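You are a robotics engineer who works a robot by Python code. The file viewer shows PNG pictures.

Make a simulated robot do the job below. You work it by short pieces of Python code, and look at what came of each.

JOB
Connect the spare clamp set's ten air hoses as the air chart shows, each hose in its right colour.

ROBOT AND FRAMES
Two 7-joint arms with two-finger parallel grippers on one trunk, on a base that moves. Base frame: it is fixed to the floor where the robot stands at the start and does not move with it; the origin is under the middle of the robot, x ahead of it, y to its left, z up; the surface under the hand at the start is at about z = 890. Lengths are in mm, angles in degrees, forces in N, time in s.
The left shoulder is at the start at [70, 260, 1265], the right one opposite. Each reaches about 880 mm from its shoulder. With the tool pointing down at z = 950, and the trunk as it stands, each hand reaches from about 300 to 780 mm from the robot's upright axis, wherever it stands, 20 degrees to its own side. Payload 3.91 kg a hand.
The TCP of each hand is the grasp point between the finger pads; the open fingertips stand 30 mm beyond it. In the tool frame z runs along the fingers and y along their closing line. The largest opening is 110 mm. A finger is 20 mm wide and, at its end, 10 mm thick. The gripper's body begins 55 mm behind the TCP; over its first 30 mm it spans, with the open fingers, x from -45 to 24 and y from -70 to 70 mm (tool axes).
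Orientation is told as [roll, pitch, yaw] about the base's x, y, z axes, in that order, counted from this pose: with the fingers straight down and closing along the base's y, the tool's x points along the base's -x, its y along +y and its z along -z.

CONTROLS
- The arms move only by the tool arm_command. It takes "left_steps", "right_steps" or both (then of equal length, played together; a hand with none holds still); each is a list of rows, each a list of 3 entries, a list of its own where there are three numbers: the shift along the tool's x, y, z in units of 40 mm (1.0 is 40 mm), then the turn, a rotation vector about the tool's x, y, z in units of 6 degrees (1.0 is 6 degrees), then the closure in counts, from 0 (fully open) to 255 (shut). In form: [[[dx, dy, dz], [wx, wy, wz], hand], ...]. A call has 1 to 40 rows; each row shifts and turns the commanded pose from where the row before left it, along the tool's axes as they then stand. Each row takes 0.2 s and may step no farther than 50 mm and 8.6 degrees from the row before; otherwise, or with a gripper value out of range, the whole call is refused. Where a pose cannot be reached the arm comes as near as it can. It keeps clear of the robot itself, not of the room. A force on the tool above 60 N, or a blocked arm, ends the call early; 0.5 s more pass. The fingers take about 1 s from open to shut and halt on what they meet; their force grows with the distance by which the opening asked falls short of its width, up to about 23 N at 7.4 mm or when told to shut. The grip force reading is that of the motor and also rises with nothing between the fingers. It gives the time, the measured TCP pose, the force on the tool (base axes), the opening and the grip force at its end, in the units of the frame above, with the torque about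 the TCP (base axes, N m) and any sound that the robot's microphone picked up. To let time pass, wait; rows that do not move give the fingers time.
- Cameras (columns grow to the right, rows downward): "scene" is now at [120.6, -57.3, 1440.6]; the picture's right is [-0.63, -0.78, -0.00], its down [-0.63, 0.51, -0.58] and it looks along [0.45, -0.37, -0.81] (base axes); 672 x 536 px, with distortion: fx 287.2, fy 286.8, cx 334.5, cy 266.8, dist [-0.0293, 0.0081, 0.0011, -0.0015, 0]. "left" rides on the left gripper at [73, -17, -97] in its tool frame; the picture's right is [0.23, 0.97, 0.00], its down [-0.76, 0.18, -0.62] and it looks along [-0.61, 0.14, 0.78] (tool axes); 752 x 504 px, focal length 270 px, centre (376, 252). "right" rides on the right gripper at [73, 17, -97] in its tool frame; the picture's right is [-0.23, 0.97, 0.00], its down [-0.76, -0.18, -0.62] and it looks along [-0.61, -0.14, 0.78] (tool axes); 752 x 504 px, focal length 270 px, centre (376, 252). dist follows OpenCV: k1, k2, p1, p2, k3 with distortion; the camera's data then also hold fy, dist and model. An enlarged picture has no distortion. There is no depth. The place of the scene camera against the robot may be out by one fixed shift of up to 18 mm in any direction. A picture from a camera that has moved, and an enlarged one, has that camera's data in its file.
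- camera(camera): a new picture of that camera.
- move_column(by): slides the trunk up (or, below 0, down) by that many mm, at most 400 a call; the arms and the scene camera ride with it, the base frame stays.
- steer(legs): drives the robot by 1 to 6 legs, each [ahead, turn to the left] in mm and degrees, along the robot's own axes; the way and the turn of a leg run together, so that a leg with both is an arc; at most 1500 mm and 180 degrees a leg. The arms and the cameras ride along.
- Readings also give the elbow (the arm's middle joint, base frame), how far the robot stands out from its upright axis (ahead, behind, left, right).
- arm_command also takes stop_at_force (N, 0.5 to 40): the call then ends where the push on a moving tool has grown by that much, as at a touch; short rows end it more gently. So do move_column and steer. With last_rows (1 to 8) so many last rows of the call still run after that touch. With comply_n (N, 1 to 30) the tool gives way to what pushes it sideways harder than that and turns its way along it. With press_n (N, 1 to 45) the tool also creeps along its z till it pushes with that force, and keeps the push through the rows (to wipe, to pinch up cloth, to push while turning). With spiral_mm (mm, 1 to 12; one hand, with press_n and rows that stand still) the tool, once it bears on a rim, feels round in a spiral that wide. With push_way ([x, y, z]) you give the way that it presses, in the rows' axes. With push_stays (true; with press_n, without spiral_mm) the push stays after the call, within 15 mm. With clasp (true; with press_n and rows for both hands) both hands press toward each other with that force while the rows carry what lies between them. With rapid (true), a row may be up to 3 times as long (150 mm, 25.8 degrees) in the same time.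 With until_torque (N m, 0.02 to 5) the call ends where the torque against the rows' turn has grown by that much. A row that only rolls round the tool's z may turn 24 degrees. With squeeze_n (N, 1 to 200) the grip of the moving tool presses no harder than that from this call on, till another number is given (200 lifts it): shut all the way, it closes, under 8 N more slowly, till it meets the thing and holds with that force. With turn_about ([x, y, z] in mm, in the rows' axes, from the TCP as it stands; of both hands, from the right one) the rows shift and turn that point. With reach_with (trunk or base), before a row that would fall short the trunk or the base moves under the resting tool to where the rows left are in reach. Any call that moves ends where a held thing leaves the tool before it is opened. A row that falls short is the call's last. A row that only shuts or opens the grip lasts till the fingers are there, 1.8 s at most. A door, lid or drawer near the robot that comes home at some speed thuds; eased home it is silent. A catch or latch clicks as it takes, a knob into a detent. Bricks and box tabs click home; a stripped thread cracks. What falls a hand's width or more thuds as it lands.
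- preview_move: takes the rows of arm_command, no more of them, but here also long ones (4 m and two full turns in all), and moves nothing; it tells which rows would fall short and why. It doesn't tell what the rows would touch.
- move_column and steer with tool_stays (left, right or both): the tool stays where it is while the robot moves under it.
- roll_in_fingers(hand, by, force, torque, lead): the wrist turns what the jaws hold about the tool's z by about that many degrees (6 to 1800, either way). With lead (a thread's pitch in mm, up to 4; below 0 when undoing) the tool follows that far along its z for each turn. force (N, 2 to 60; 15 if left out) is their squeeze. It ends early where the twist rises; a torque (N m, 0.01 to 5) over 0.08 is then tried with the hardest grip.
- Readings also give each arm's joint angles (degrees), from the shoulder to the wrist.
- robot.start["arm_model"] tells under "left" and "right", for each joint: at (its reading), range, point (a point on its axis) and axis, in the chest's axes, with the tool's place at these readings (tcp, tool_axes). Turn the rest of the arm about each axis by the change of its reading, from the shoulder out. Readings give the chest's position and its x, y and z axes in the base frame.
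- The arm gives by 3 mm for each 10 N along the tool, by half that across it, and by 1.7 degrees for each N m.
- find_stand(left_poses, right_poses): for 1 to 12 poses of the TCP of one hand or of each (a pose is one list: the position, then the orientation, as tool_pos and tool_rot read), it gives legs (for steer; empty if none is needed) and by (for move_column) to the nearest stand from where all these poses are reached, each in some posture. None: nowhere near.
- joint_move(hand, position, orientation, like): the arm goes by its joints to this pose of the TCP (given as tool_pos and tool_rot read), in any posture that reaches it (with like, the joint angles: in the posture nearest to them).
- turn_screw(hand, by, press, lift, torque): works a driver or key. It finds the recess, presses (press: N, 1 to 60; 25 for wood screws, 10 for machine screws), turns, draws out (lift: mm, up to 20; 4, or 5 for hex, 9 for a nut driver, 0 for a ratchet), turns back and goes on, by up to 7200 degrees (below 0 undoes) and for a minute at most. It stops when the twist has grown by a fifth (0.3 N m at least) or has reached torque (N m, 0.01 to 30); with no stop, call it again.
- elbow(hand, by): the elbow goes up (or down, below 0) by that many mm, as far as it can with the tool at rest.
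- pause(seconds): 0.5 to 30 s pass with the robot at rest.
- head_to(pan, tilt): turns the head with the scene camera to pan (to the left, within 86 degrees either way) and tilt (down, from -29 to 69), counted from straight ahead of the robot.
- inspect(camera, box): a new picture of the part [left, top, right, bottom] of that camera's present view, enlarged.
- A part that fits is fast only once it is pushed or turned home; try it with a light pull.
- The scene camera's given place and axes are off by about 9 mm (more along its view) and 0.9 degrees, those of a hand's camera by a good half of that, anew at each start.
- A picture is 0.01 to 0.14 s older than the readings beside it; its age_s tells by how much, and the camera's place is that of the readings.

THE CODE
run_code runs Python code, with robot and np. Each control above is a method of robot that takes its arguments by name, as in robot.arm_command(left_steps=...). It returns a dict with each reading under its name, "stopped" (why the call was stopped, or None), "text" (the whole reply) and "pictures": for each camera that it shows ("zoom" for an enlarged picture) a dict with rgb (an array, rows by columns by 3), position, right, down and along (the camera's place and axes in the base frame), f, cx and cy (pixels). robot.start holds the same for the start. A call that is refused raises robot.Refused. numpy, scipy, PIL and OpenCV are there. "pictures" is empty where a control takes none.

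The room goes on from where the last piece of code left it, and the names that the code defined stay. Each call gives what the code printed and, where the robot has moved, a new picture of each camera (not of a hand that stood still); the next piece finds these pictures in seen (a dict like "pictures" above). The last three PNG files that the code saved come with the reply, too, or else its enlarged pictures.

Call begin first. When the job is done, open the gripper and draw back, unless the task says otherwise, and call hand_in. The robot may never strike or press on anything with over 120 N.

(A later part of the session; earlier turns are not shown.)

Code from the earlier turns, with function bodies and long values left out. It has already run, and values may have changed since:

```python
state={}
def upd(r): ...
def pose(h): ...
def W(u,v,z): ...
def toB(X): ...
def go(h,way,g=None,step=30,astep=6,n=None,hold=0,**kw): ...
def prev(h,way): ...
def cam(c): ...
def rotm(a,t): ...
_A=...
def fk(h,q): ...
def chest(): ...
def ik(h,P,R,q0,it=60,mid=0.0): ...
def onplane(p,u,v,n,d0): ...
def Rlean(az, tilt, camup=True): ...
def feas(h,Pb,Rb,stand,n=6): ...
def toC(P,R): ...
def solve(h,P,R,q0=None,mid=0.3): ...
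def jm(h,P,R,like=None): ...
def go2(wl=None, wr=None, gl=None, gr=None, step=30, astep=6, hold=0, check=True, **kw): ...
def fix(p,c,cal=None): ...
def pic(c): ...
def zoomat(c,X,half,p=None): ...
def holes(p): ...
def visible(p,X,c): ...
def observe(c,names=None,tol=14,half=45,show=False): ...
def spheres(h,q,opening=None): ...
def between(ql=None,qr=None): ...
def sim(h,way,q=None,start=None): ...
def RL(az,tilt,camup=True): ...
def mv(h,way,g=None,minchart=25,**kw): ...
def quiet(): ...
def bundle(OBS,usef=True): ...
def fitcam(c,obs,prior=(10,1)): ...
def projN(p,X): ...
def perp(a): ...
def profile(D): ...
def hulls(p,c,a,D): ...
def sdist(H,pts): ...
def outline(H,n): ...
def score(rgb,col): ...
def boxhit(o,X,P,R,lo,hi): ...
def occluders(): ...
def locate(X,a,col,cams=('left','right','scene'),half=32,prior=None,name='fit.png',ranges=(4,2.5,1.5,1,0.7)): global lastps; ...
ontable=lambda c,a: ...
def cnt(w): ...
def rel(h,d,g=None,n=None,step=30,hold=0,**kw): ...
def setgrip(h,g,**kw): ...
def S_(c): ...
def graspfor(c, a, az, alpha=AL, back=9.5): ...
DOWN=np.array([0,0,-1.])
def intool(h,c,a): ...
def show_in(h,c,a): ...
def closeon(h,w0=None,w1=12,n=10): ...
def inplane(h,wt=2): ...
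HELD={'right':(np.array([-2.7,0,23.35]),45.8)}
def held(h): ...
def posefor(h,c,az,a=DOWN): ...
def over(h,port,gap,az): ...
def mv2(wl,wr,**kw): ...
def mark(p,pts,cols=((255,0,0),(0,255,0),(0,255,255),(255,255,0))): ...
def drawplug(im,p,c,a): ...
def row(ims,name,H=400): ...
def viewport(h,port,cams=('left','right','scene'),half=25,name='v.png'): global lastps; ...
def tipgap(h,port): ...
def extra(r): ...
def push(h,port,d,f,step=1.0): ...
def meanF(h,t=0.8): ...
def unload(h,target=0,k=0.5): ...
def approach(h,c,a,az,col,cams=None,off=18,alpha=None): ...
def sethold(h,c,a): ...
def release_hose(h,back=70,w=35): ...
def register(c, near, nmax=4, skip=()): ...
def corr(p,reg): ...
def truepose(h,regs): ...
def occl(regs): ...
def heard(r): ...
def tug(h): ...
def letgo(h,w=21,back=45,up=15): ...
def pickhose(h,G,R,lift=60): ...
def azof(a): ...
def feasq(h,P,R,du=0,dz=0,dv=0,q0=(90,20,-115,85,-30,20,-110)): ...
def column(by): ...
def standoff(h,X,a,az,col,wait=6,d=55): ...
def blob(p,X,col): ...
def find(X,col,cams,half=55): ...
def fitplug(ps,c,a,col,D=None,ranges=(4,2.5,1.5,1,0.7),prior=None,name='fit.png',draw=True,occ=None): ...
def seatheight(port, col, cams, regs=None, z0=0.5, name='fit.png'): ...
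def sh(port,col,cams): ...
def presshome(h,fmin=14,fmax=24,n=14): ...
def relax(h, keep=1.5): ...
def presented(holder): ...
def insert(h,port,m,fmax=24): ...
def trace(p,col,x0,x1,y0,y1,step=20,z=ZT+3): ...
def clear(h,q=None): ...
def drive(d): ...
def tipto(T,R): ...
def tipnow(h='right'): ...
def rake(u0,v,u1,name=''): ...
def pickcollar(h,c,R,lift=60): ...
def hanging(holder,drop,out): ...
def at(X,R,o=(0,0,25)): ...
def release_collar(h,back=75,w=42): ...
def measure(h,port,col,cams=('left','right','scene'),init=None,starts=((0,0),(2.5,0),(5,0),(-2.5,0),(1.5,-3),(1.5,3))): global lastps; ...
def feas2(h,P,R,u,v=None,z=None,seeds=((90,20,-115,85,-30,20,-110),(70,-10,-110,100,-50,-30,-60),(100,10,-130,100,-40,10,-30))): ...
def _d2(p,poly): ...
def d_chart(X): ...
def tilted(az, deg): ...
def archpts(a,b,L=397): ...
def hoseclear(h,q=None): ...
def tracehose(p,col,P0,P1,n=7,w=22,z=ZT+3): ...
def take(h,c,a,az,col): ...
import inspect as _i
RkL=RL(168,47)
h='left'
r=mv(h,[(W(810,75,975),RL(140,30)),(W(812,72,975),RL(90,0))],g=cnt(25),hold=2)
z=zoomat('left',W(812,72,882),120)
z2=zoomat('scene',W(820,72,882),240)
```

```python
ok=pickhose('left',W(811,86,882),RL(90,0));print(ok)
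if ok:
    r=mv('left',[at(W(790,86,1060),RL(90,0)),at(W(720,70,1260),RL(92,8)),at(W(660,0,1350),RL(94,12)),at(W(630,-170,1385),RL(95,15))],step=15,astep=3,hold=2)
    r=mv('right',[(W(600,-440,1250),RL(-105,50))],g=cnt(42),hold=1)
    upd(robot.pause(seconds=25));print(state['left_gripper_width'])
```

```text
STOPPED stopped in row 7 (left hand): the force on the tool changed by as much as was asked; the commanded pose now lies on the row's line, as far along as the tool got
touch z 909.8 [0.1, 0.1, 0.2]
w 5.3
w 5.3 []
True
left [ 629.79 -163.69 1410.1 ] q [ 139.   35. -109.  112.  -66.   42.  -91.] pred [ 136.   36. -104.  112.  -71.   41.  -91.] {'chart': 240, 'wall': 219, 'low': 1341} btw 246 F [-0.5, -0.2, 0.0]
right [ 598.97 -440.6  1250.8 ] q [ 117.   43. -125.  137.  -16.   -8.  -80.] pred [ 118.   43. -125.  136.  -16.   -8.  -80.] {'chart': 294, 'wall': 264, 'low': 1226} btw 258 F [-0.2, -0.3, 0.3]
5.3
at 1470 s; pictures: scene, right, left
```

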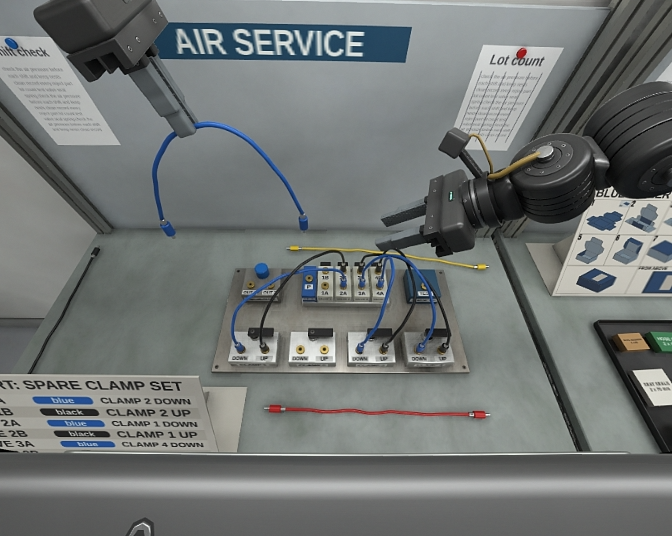

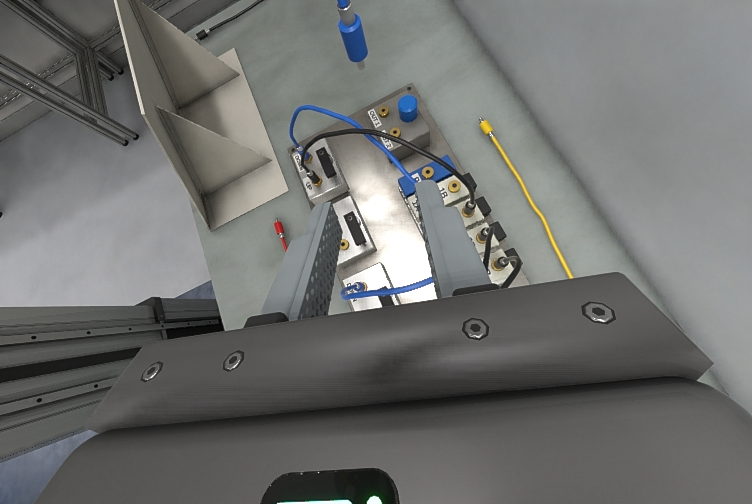

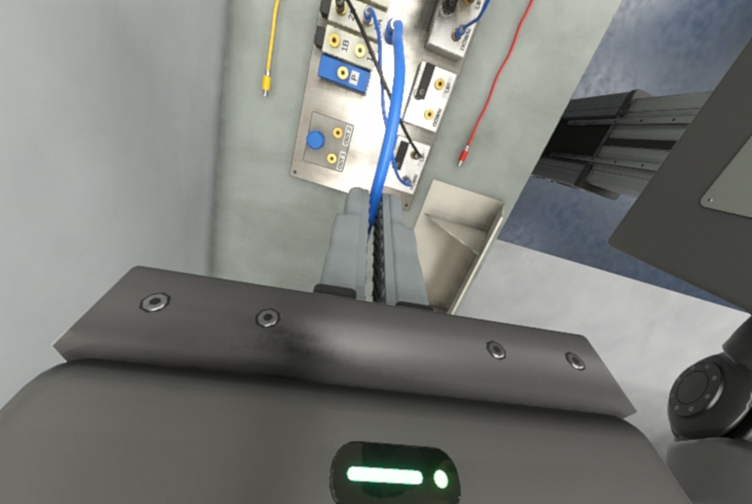

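```python
def simat(h,way,du=0,dv=0,dz=0,w=15):
    old=state['chest position'];ow=state[h+'_gripper_width'];P,R=pose(h)
    state['chest position']=list(np.array(old)+W(du,dv,dz));state[h+'_gripper_width']=w
    try:
        q,e,mn=sim(h,way,start=(P+W(du,dv,dz),R));hc=hoseclear(h,q)
    finally:
        state['chest position']=old;state[h+'_gripper_width']=ow
    m=_A[h];return q,e,round(np.min(np.minimum(q-m['lo'],m['hi']-q))),mn['chart'],mn['wall'],min(hc.values()),min(hc,key=hc.get)
print(_A['right']['lo'],_A['right']['hi'])
print({k:v for k,v in state.items() if 'stands' in k or 'out' in k})
for du in(0,-60,-110,-160):
  for dz in (0,-80):
    print('du',du,'dz',dz)
    for az,port in((-140,'C2D'),(-150,'C2D'),(-160,'C2U')):
        print('  R',az,port,simat('right',[posefor('right',W(590,-420,1200),-110),posefor('right',W(530,-300,1130),az),over('right',port,0,az)],du,0,dz))
    for az,port in((55,'1A'),(65,'1B')):
        print('  L',az,port,simat('left',[posefor('left',W(712,-315,1190),88),over('left',port,80,az),over('left',port,0,az)],du,0,dz))
```

```text
[ -66.  -23. -147.    2.  -84. -115. -172.] [170. 147. 147. 144.  84. 115. 172.]
{'stands out': [511.0, 284.0, 526.0, 579.0], "right joints allow a turn about the tool's z of": [250.0, -90.0], 'right hand out of reach, approached as far as the arm can': 'row 10 (row 10: joint 2, 5 at its end (1 is at the shoulder); short by 14.0 mm and 0.0 degrees)', "left joints allow a turn about the tool's z of": [80.0, -260.0]}
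du 0 dz 0
  R -140 C2D (array([  79.,  -21., -137.,  117.,  -60.,  -73.,    7.]), np.float64(13.7), 2, 107, 280, 29, '4A')
  R -150 C2D (array([  73.,  -23., -132.,  112.,  -84.,  -69.,   31.]), np.float64(24.7), 0, 98, 280, 39, '4A')
  R -160 C2U (array([  77.,  -23., -138.,  118.,  -84.,  -65.,   47.]), np.float64(36.8), 0, 127, 278, 0, '4A')
  L 55 1A (array([  81.,   12., -125.,   68.,  -24.,   47., -142.]), np.float64(0.0), 22, 141, 107, 18, '2A')
  L 65 1B (array([  79.,   13., -123.,   61.,  -22.,   46., -136.]), np.float64(0.0), 24, 135, 85, 35, '2B')
du 0 dz -80
  R -140 C2D (array([  88.,  -23., -126.,  128.,  -84.,  -64.,   31.]), np.float64(22.8), 0, 108, 272, 24, '4A')
  R -150 C2D (array([  88.,  -23., -124.,  125.,  -84.,  -59.,   36.]), np.float64(16.1), 0, 99, 272, 30, '4A')
  R -160 C2U (array([  93.,  -23., -129.,  131.,  -84.,  -54.,   52.]), np.float64(20.2), 0, 107, 272, -14, '4A')
  L 55 1A (array([  90.,   16., -122.,   78.,  -28.,   46., -137.]), np.float64(0.0), 25, 94, 107, 26, '2A')
  L 65 1B (array([  88.,   17., -119.,   72.,  -26.,   44., -131.]), np.float64(0.0), 28, 88, 85, 29, '2B')
du -60 dz 0
  R -140 C2D (array([  89.,  -19., -147.,  112.,  -22.,  -64.,  -19.]), np.float64(0.1), 0, 106, 280, 27, '4A')
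  R -150 C2D (array([  84.,  -22., -139.,  109.,  -57.,  -64.,   13.]), np.float64(0.2), 1, 93, 280, 37, '4A')
  R -160 C2U (array([  79.,  -23., -139.,  112.,  -84.,  -64.,   46.]), np.float64(4.3), 0, 100, 280, 22, '4A')
  L 55 1A (array([  79.,    4., -131.,   45.,  -22.,   63., -142.]), np.float64(0.0), 16, 118, 107, 29, '2A')
  L 65 1B (array([  76.,    2., -129.,   34.,  -19.,   65., -135.]), np.float64(0.1), 18, 104, 85, 25, '2B')
du -60 dz -80
  R -140 C2D (array([ 103.,  -22., -140.,  122.,  -38.,  -60.,    3.]), np.float64(0.1), 1, 106, 280, 20, '4A')
  R -150 C2D (array([  93.,  -23., -128.,  120.,  -76.,  -58.,   30.]), np.float64(0.0), 0, 94, 280, 42, '4A')
  R -160 C2U (array([  94.,  -23., -132.,  125.,  -84.,  -55.,   50.]), np.float64(5.2), 0, 98, 280, 9, '4A')
  L 55 1A (array([  89.,    9., -127.,   59.,  -26.,   60., -139.]), np.float64(0.0), 20, 85, 107, 28, '2A')
  L 65 1B (array([  86.,    8., -124.,   51.,  -25.,   59., -133.]), np.float64(0.0), 23, 75, 85, 23, '2B')
du -110 dz 0
  R -140 C2D (array([  85.,   -7., -140.,  106.,  -13.,  -57.,  -42.]), np.float64(0.1), 7, 106, 280, 28, '4A')
  R -150 C2D (array([  89.,  -20., -144.,  105.,  -36.,  -58.,   -3.]), np.float64(0.1), 3, 93, 280, 43, '4A')
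  R -160 C2U (array([  89.,  -22., -146.,  109.,  -54.,  -60.,   25.]), np.float64(0.1), 1, 98, 280, 21, '4A')
  L 55 1A (array([  67.,   -8., -141.,    3.,   -0.,   89., -124.]), np.float64(10.4), 1, 27, 107, 26, '2A')
  L 65 1B (array([  68.,   -6., -137.,    5.,   -0.,   83., -118.]), np.float64(27.3), 3, 37, 85, 33, '2B')
du -110 dz -80
  R -140 C2D (array([  98.,   -9., -135.,  116.,  -29.,  -55.,  -22.]), np.float64(0.1), 12, 106, 280, 23, '4A')
  R -150 C2D (array([ 103.,  -23., -139.,  115.,  -45.,  -53.,   13.]), np.float64(0.1), 0, 94, 280, 41, '4A')
  R -160 C2U (array([ 101.,  -23., -138.,  119.,  -64.,  -54.,   36.]), np.float64(0.1), 0, 98, 280, 19, '4A')
  L 55 1A (array([  85.,   -0., -134.,   34.,  -21.,   76., -137.]), np.float64(0.0), 13, 57, 107, 30, '2A')
  L 65 1B (array([  76.,   -5., -136.,   10.,   -3.,   85., -116.]), np.float64(0.1), 8, 10, 85, 29, '2B')
du -160 dz 0
  R -140 C2D (array([  83.,   -1., -134.,   99.,  -12.,  -48.,  -52.]), np.float64(0.1), 13, 106, 280, 27, '4A')
  R -150 C2D (array([  86.,   -9., -137.,   98.,  -27.,  -53.,  -25.]), np.float64(0.1), 10, 93, 280, 36, '4A')
  R -160 C2U (array([  88.,  -11., -141.,  103.,  -39.,  -57.,   -1.]), np.float64(0.1), 6, 98, 280, 21, '4A')
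  L 55 1A (array([  75.,   -2., -139.,   22.,   -0.,   80., -123.]), np.float64(55.9), 8, 35, 123, 5, '2A')
  L 65 1B (array([  69.,   -7., -135.,    2.,   -0.,   85., -117.]), np.float64(72.3), 0, 28, 108, 11, '2A')
du -160 dz -80
  R -140 C2D (array([  95.,   -2., -131.,  109.,  -24.,  -47.,  -36.]), np.float64(0.1), 16, 106, 280, 27, '4A')
  R -150 C2D (array([  98.,  -12., -133.,  108.,  -38.,  -49.,   -9.]), np.float64(0.1), 11, 93, 280, 50, '4A')
  R -160 C2U (array([ 101.,  -14., -138.,  113.,  -49.,  -52.,   13.]), np.float64(0.1), 9, 98, 280, 20, '4A')
  L 55 1A (array([  81.,   -2., -138.,   22.,   -0.,   84., -119.]), np.float64(30.5), 9, -6, 118, 28, '2B')
  L 65 1B (array([  81.,   -1., -135.,   22.,   -0.,   79., -113.]), np.float64(49.0), 12, -1, 104, 24, '2A')
at 1470 s; pictures: none, as the robot has not moved
```

```python
X=find(W(633,-294,1224),'blue',('right','scene'),half=40)+[0,0,4]
a0=W(0,-0.25,-0.97);a0/=np.linalg.norm(a0)
c_,a_,inl=locate(X,a0,'blue',cams=('right','scene'),ranges=(7,4,2.5,1.5,1,0.7));print(toB(c_),toB(a_),inl)
c_,a_=standoff('right',c_,a_,-105,'blue',wait=3)
```

```text
blob [ 638.48 -293.33 1211.23] [1.2 1.2]
[ 639.09 -293.65 1215.89] [-0.   -0.01 -1.  ] [(85, 85), (55, 87)]
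right [ 620.11 -360.08 1243.4 ] q [ 117.   26. -122.  128.  -18.  -10.  -68.] pred [ 117.   26. -122.  128.  -18.  -10.  -69.] {'chart': 241, 'wall': 242, 'low': 1218} btw 178 F [0.5, 0.3, 0.4]
[ 635.27 -292.34 1216.14] [-0.01  0.01 -1.  ] [(53, 87), (87, 87)]
at 1475 s; pictures: scene, right, fit.png
```

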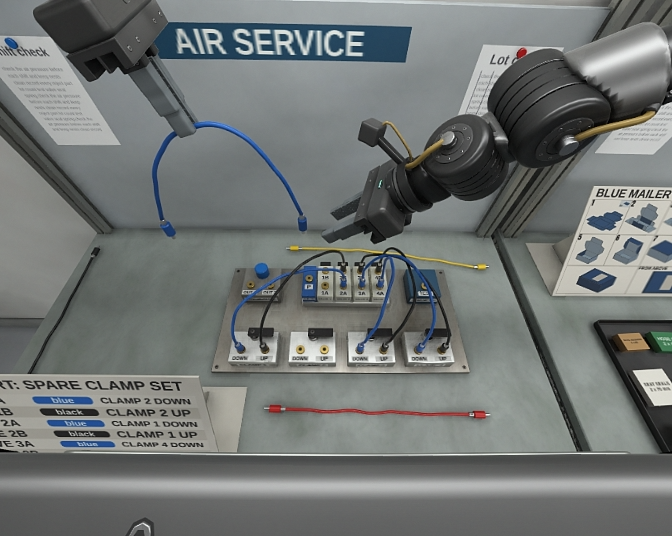

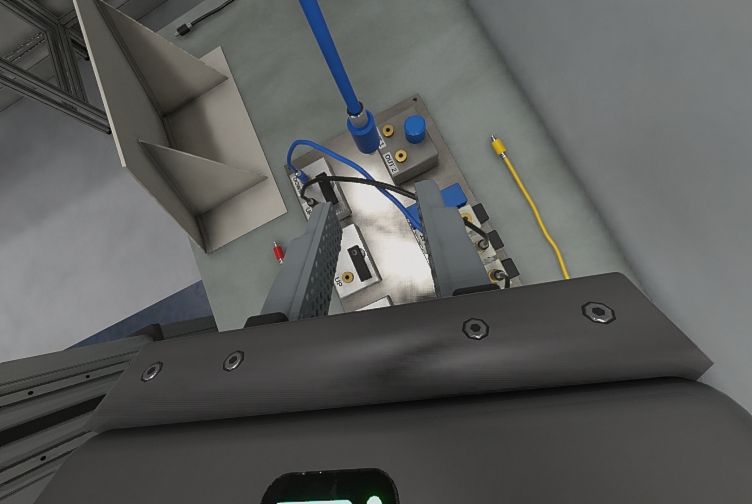

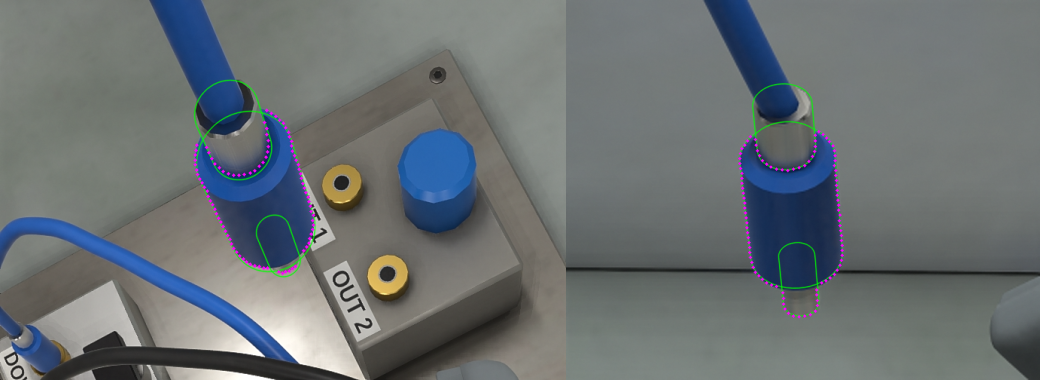

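```python
upd(robot.pause(seconds=12))
c_,a_,inl=locate(c_,a_,'blue',cams=('right','scene'),half=30,ranges=(5,2.5,1.5,1,0.7));print(toB(c_),toB(a_),inl)
ok=take('right',c_,a_,-105,'blue');print(ok,HELD['right'])
```

```text
[ 636.83 -293.84 1216.89] [ 0. -0. -1.] [(55, 87), (87, 87)]
[ 638.12 -293.38 1214.84] [ 0.   -0.06 -1.  ] [(77, 96), (27, 35)]
in tool [-4.4   0.78 25.61] alpha 49.5 side 1.1
held (array([-4.4 ,  0.  , 25.61]), 49.48489833014551)
right w 13.4 gf 23.0
True (array([-4.4 ,  0.  , 25.61]), 49.48489833014551)
at 1494 s; pictures: scene, right, fit.png
```

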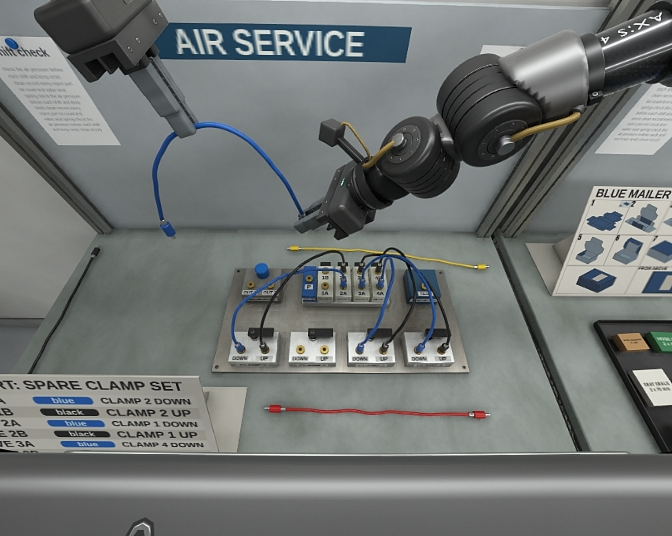

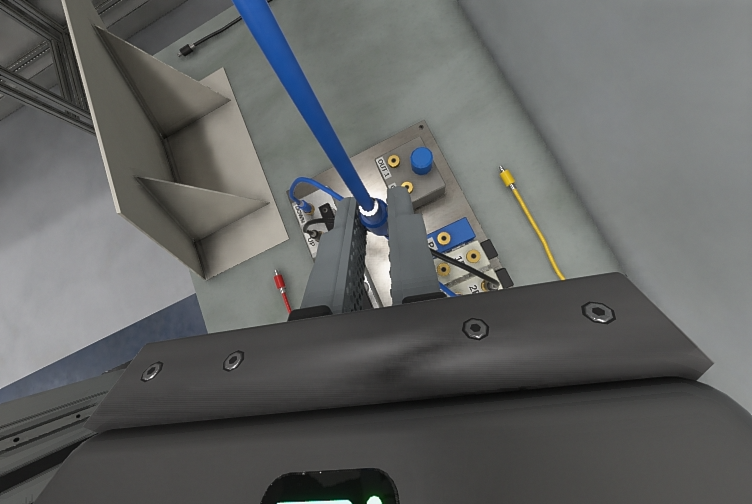

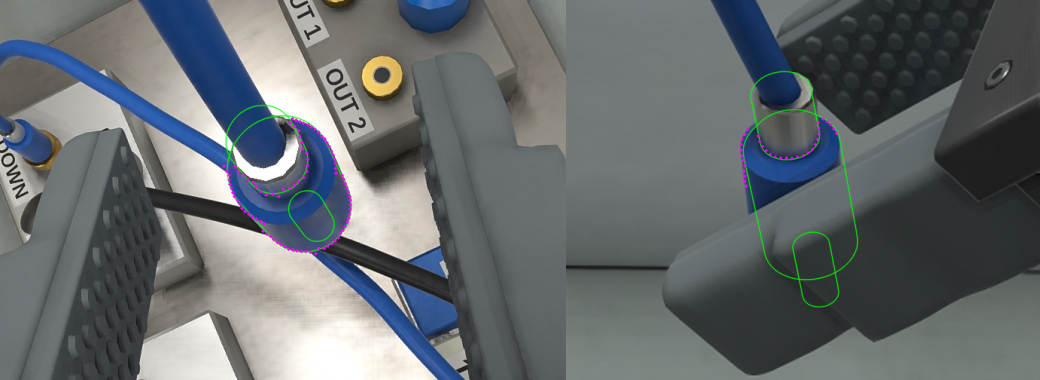

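```python
def swapmid():
    wr=[posefor('right',W(625,-325,1330),-108,tilted(70,18)),posefor('right',W(615,-362,1440),-112,tilted(45,22)),posefor('right',W(610,-380,1520),-115,tilted(25,25))]
    wl=[at(W(660,-175,1415),RL(94,42)),at(W(700,-232,1425),RL(92,70)),at(W(710,-310,1412),RL(92,88))]
    return mv2(wl,wr,step=12,astep=3,hold=2)
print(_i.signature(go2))
r=swapmid()
```

```text
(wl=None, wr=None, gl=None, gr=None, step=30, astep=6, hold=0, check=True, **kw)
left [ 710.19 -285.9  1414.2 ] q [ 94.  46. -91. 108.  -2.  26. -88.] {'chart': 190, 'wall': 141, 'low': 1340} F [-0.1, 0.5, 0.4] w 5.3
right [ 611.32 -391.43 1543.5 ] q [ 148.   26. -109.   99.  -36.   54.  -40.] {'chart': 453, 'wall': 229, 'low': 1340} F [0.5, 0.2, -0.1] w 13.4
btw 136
at 1501 s; pictures: scene, right, left
```

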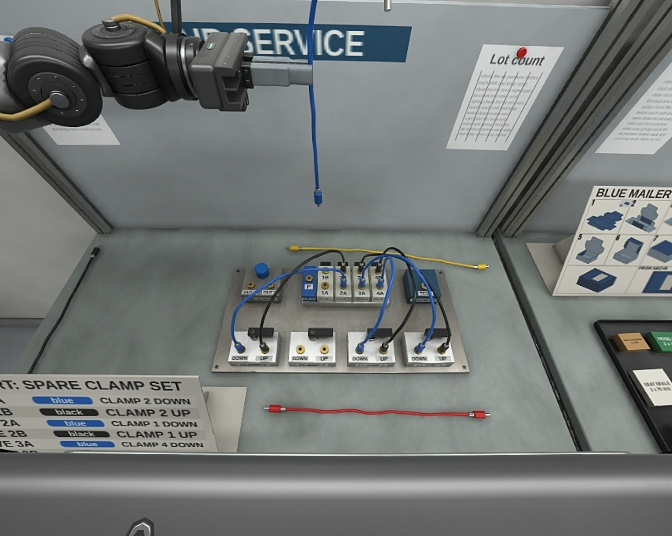

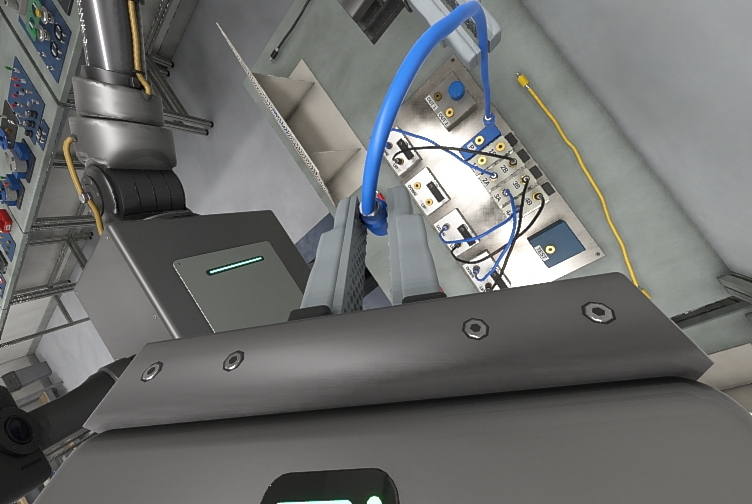

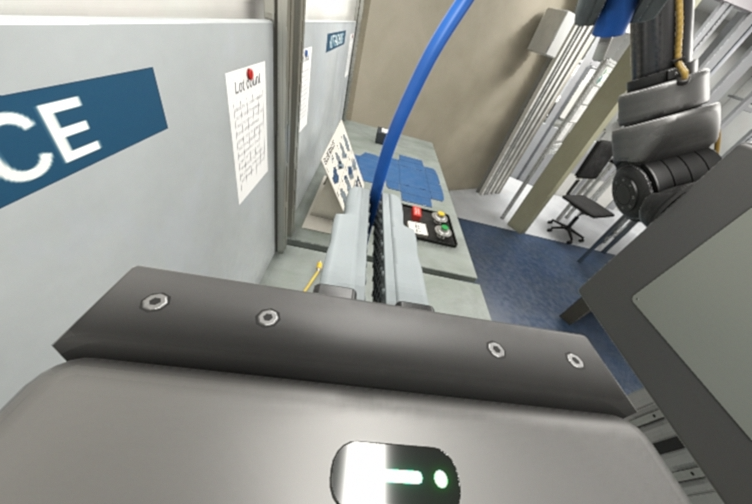

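```python
r=release_hose('left')
r=mv('left',[(W(722,-220,1245),RL(88,52))],g=cnt(42),hold=1)
upd(robot.pause(seconds=25))
X=find(W(712,-315,1195),'blue',('left','scene'),half=45)+[0,0,4]
c_,a_=standoff('left',X,DOWN,80,'blue',wait=6)
```

```text
left [ 721.78 -219.96 1243.9 ] q [ 103.   43. -110.  101.  -28.   31. -106.] pred [ 103.   43. -109.  101.  -29.   31. -107.] {'chart': 212, 'wall': 123, 'low': 1220} btw 242 F [0.8, -0.3, -0.6]
blob [ 722.41 -330.16 1196.97] [0.2 0.2]
left [ 735.26 -260.22 1229.4 ] q [ 104.   32. -112.   93.  -32.   36. -111.] pred [ 104.   32. -113.   93.  -31.   36. -111.] {'chart': 215, 'wall': 99, 'low': 1204} btw 217 F [0.3, -0.3, 0.2]
[ 722.09 -330.21 1201.75] [-0.02  0.   -1.  ] [(39, 88), (85, 85)]
at 1543 s; pictures: scene, left, fit.png
```

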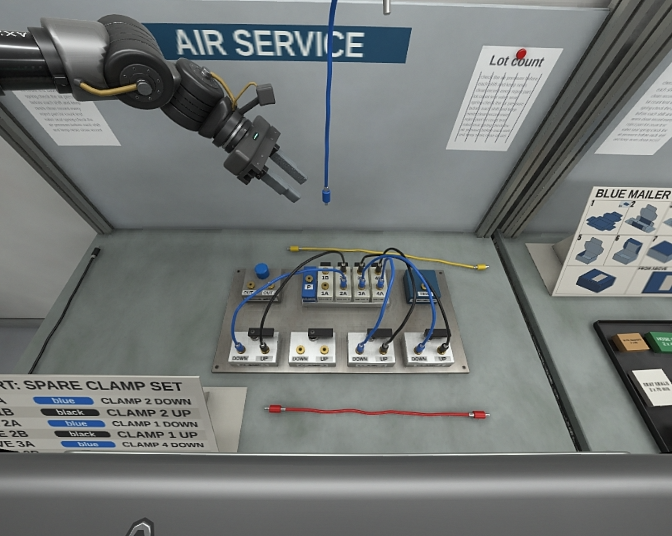

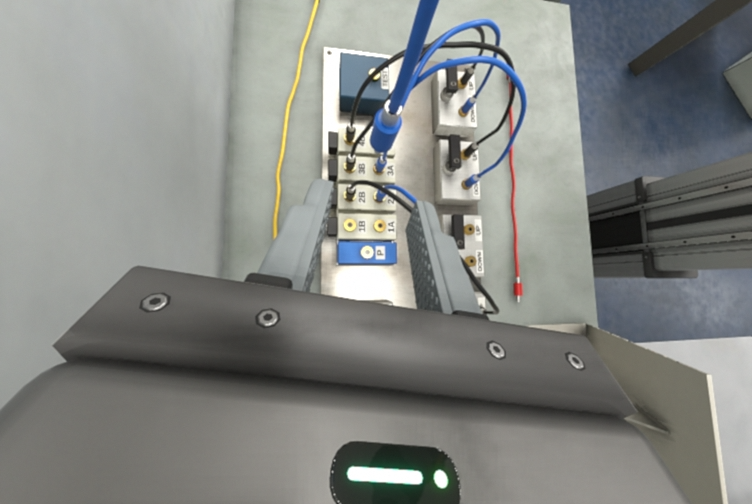

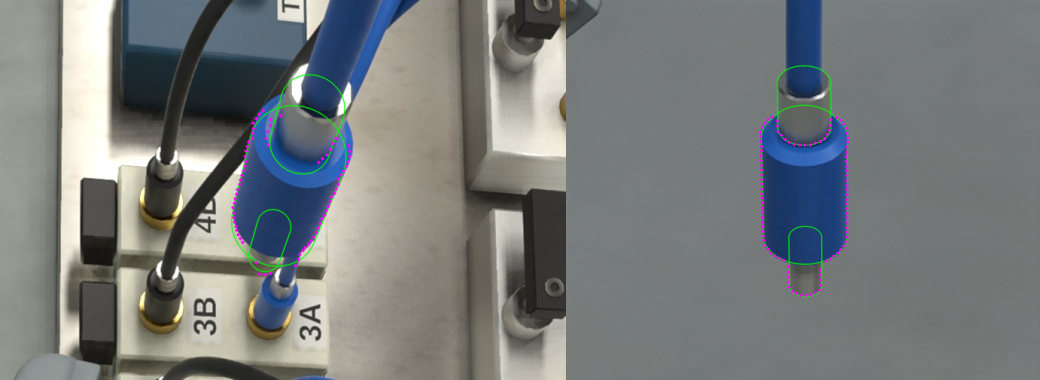

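```python
upd(robot.pause(seconds=6))
ok=take('left',c_,a_,80,'blue');print(ok,HELD['left'])
```

```text
[ 721.82 -330.41 1202.42] [ 0.   -0.01 -1.  ] [(51, 98), (48, 48)]
in tool [-4.19 -0.16 25.05] alpha 46.2 side -1.2
held (array([-4.19,  0.  , 25.05]), 46.17488574274666)
left w 13.3 gf 22.9
True (array([-4.19,  0.  , 25.05]), 46.17488574274666)
at 1559 s; pictures: scene, left, fit.png
```

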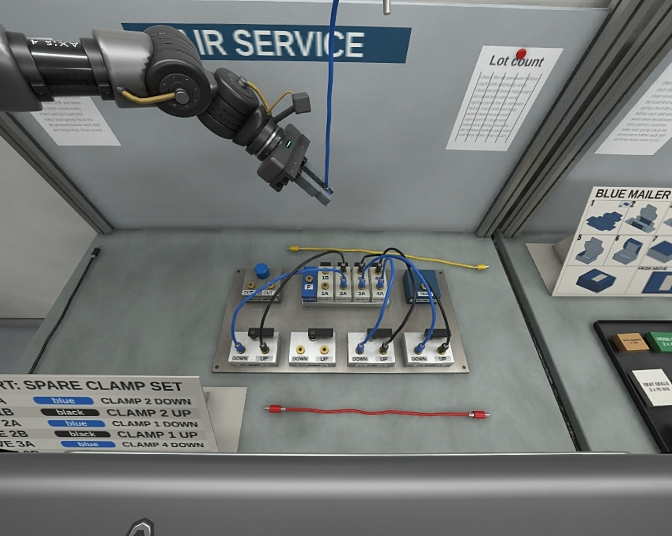

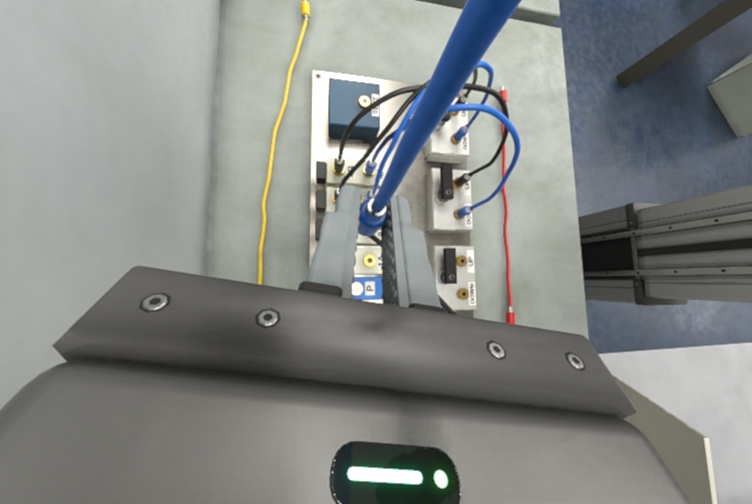

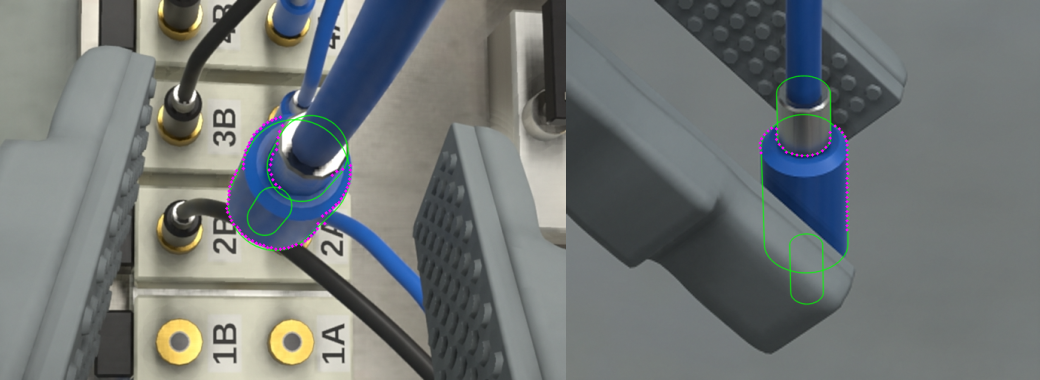

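```python
wl=[posefor('left',W(712,-305,1150),70),posefor('left',W(700,-295,1085),58)]
wr=[posefor('right',W(605,-395,1400),-113,tilted(35,14)),posefor('right',W(605,-415,1290),-110)]
r=mv2(wl,wr,step=12,astep=3,hold=1)
print(hoseclear('left'),hoseclear('right'))
wl=[posefor('left',W(692,-306,1020),55),over('left','1A',10,55)]
wr=[posefor('right',W(605,-425,1240),-110),posefor('right',W(605,-430,1215),-110)]
print(sim('left',wl),hoseclear('left',sim('left',wl)[0]),hoseclear('right',sim('right',wr)[0]))
r=mv2(wl[:1],wr[:1],step=8,astep=3,hold=2)
```

```text
left [ 709.13 -281.27 1105.1 ] q [  94.   20. -123.   79.  -28.   47. -135.] {'chart': 188, 'wall': 93, 'low': 1079} F [-0.4, 0.4, 0.9] w 13.3
right [ 598.72 -430.07 1309.6 ] q [ 125.   42. -118.  138.  -24.   -7.  -64.] {'chart': 317, 'wall': 269, 'low': 1286} F [-0.3, -0.1, 0.4] w 13.3
btw 164
{'4B': 151, '4A': 152, '3A': 125, '3B': 126, '2A': 48, '2B': 29} {'4B': 170, '4A': 151, '3A': 169, '3B': 208, '2A': 234, '2B': 227}
(array([  84.,   12., -126.,   70.,  -24.,   45., -140.]), np.float64(0.0), {'chart': 151, 'wall': 94, 'low': 978, 'other': 169}) {'4B': 115, '4A': 113, '3A': 68, '3B': 71, '2A': 23, '2B': 30} {'4B': 99, '4A': 80, '3A': 98, '3B': 138, '2A': 180, '2B': 175}
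left [ 700.2  -294.42 1041.9 ] q [  88.   15. -126.   73.  -26.   48. -139.] {'chart': 167, 'wall': 95, 'low': 1015} F [0.6, 0.2, -0.2] w 13.3
right [ 598.62 -439.99 1260.5 ] q [ 117.   43. -120.  138.  -22.  -12.  -73.] {'chart': 307, 'wall': 267, 'low': 1236} F [0.2, -1.0, -0.4] w 13.3
btw 161
at 1570 s; pictures: scene, right, left
```

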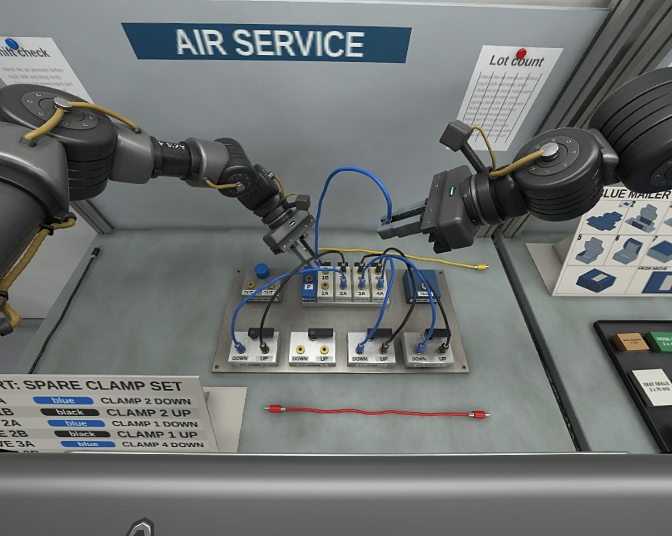

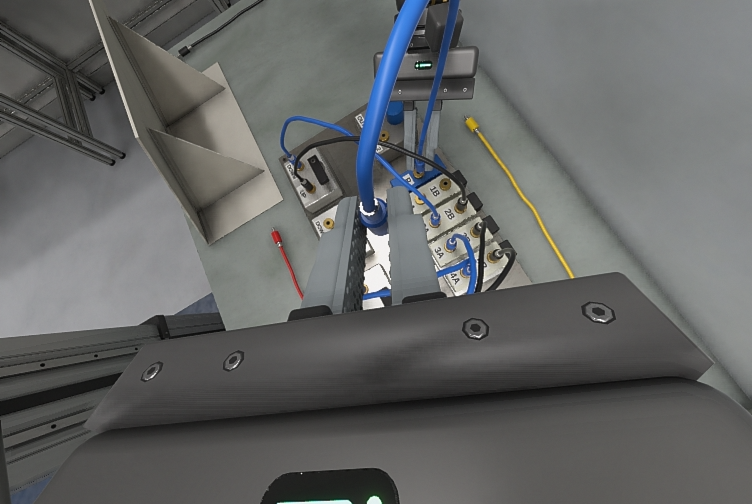

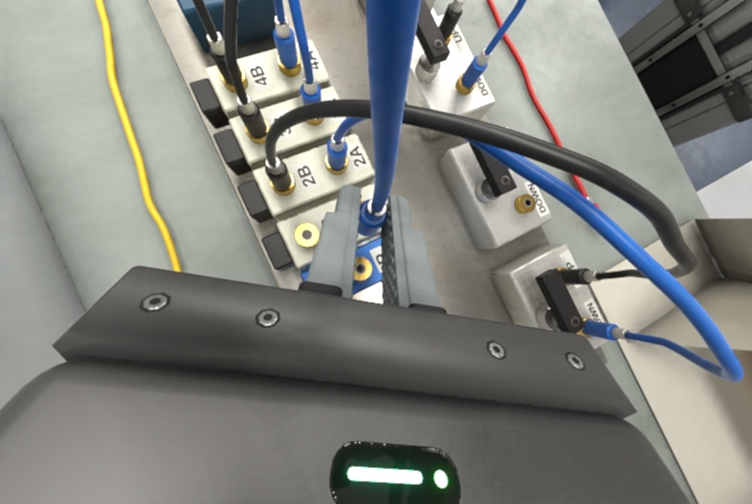

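```python
r=mv2([over('left','1A',7,55)],[posefor('right',W(598,-440,1205),-110)],step=6,astep=3,hold=3)
m=measure('left','1A','blue',starts=((0,0),(3,0),(-2,0),(1.5,-2.5),(1.5,2.5)))
```

```text
left [ 686.91 -315.08  999.1 ] q [  83.   12. -127.   70.  -24.   45. -140.] {'chart': 150, 'wall': 109, 'low': 975} F [-0.1, 0.0, 0.1] w 13.3
right [ 592.65 -455.2  1223.9 ] q [ 112.   46. -122.  140.  -20.  -16.  -80.] {'chart': 309, 'wall': 275, 'low': 1201} F [0.4, 0.0, -0.2] w 13.3
btw 157
 reg left ['1B', 'C2D'] [ 0.13 -0.8  -0.13] [-0.03 -0.01 -0.07] rms 0.01
 reg right ['1B', 'C2D'] [ 0.74 -0.35 -0.63] [-0.06 -0.03 -0.04] rms 0.01
 reg scene ['P', 'O1', 'C2U', 'C2D'] [-0.19  0.07  0.13] [-0.01  0.01 -0.01] rms 0.01
   start 0 0 79 [-0.99  0.22  4.03]
   start 3 0 80 [-0.87  0.19  3.84]
   start -2 0 76 [-0.93  0.17  4.02]
   start 1.5 -2.5 76 [-0.98  0.19  3.94]
   start 1.5 2.5 79 [-0.91  0.23  3.89]
in tool [-6.66  1.29 25.51] alpha 45.7 side 2.0 [(39, 62), (14, 51), (27, 30)] 
tip-port [-0.87  0.19  3.84] axis deg [-2.05  0.78]
at 1572 s; pictures: scene, right, left, fit.png
```

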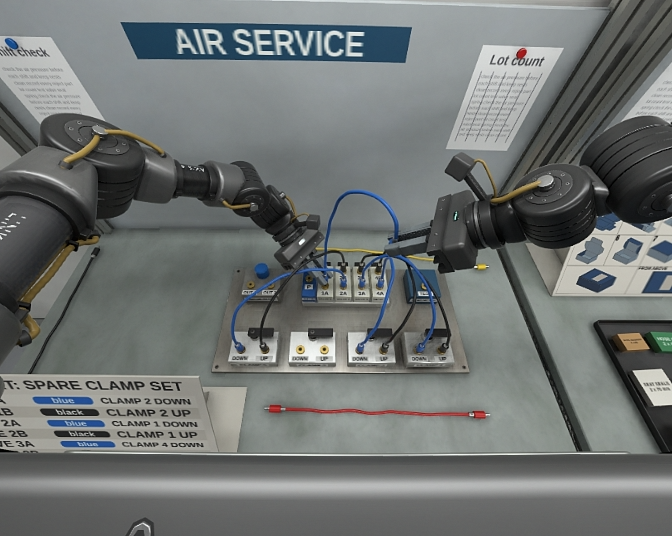

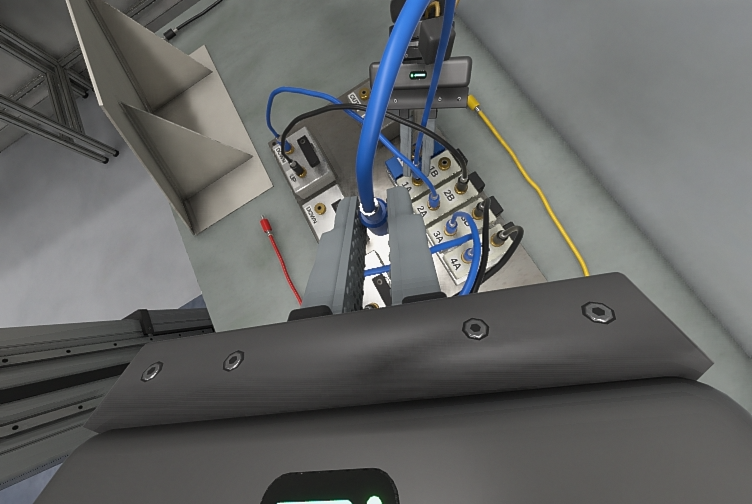

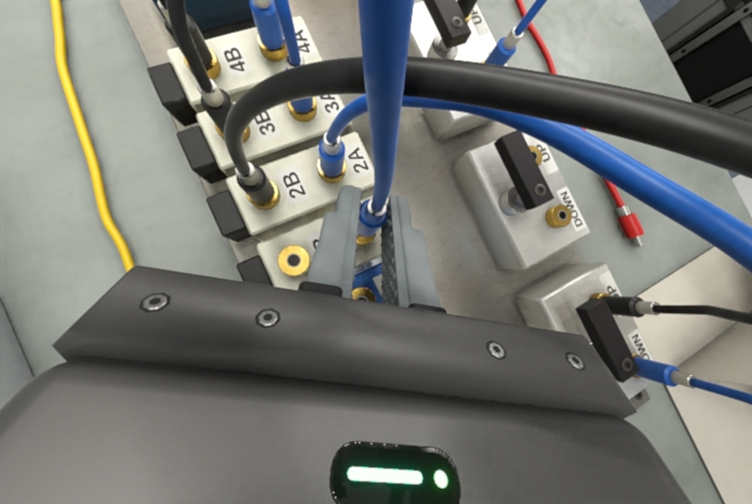

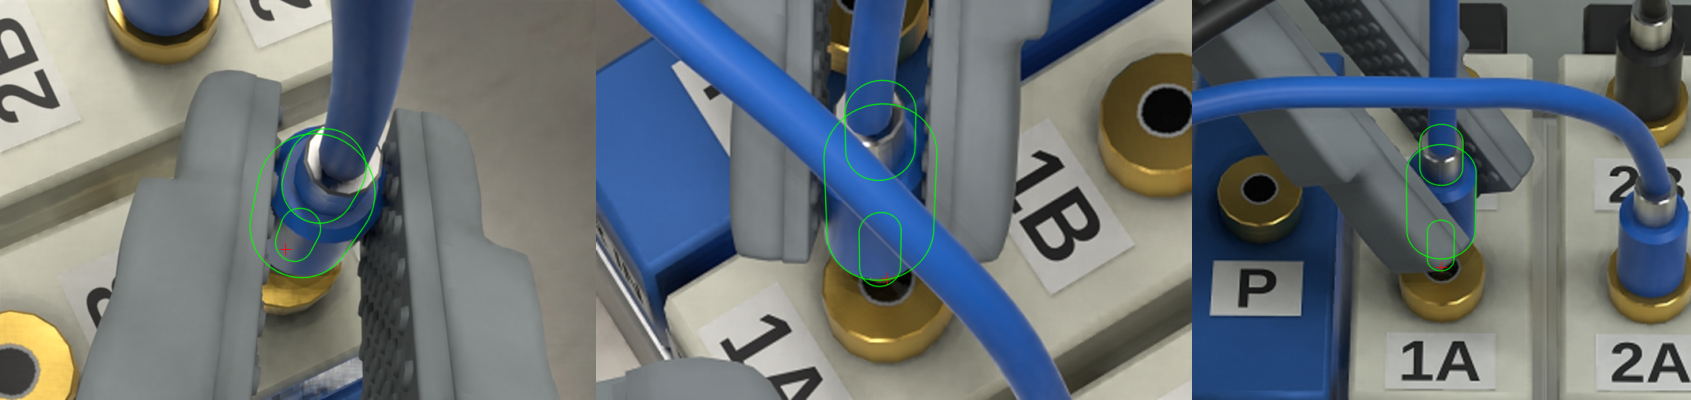

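```python
r=mv('right',[posefor('right',W(625,-440,1200),-110)],step=8,hold=3)
m=measure('left','1A','blue',starts=((0,0),(3,0),(-2,0),(1.5,-2.5),(1.5,2.5)))
import shutil;shutil.copy('fit.png','fit1.png')
m2=measure('left','1A','blue',cams=('left','scene'),starts=((0,0),(3,0),(-2,0),(1.5,-2.5),(1.5,2.5)))
```

```text
right [ 619.4  -456.88 1219.9 ] q [ 110.   46. -122.  134.  -20.  -12.  -82.] pred [ 110.   46. -122.  134.  -19.  -12.  -82.] {'chart': 322, 'wall': 248, 'low': 1198} btw 143 F [0.8, 0.1, 0.2]
 reg left ['1B', 'C2D'] [ 0.11 -0.8  -0.17] [-0.03 -0.01 -0.07] rms 0.01
 reg right ['1B', 'C2D'] [ 0.71 -0.65 -1.42] [-0.12 -0.03 -0.01] rms 0.01
 reg scene ['P', 'O1', 'C2U', 'C2D'] [-0.18  0.08  0.1 ] [-0.02  0.01 -0.01] rms 0.01
   start 0 0 77 [ 0.38 -0.3   3.99]
   start 3 0 74 [ 0.34 -0.41  3.82]
   start -2 0 74 [ 0.35 -0.3   3.96]
   start 1.5 -2.5 75 [ 0.32 -0.4   3.92]
   start 1.5 2.5 76 [ 0.38 -0.27  3.96]
in tool [-6.5   0.96 25.23] alpha 46.1 side 0.4 [(34, 61), (15, 38), (28, 31)] 
tip-port [ 0.38 -0.3   3.99] axis deg [-0.46  0.17]
 reg left ['1B', 'C2D'] [ 0.11 -0.8  -0.17] [-0.03 -0.01 -0.07] rms 0.01
 reg scene ['P', 'O1', 'C2U', 'C2D'] [-0.16  0.06  0.09] [-0.02  0.01 -0.01] rms 0.01
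   start 0 0 61 [ 0.46 -0.29  4.05]
   start 3 0 61 [ 0.41 -0.41  3.9 ]
   start -2 0 62 [ 0.43 -0.32  4.1 ]
   start 1.5 -2.5 63 [ 0.44 -0.33  4.04]
   start 1.5 2.5 61 [ 0.54 -0.23  4.05]
in tool [-6.49  0.92 25.17] alpha 46.0 side 0.3 [(34, 60), (29, 31)] 
tip-port [ 0.44 -0.33  4.04] axis deg [-0.44  0.1 ]
at 1574 s; pictures: scene, right, fit1.png, fit.png
```

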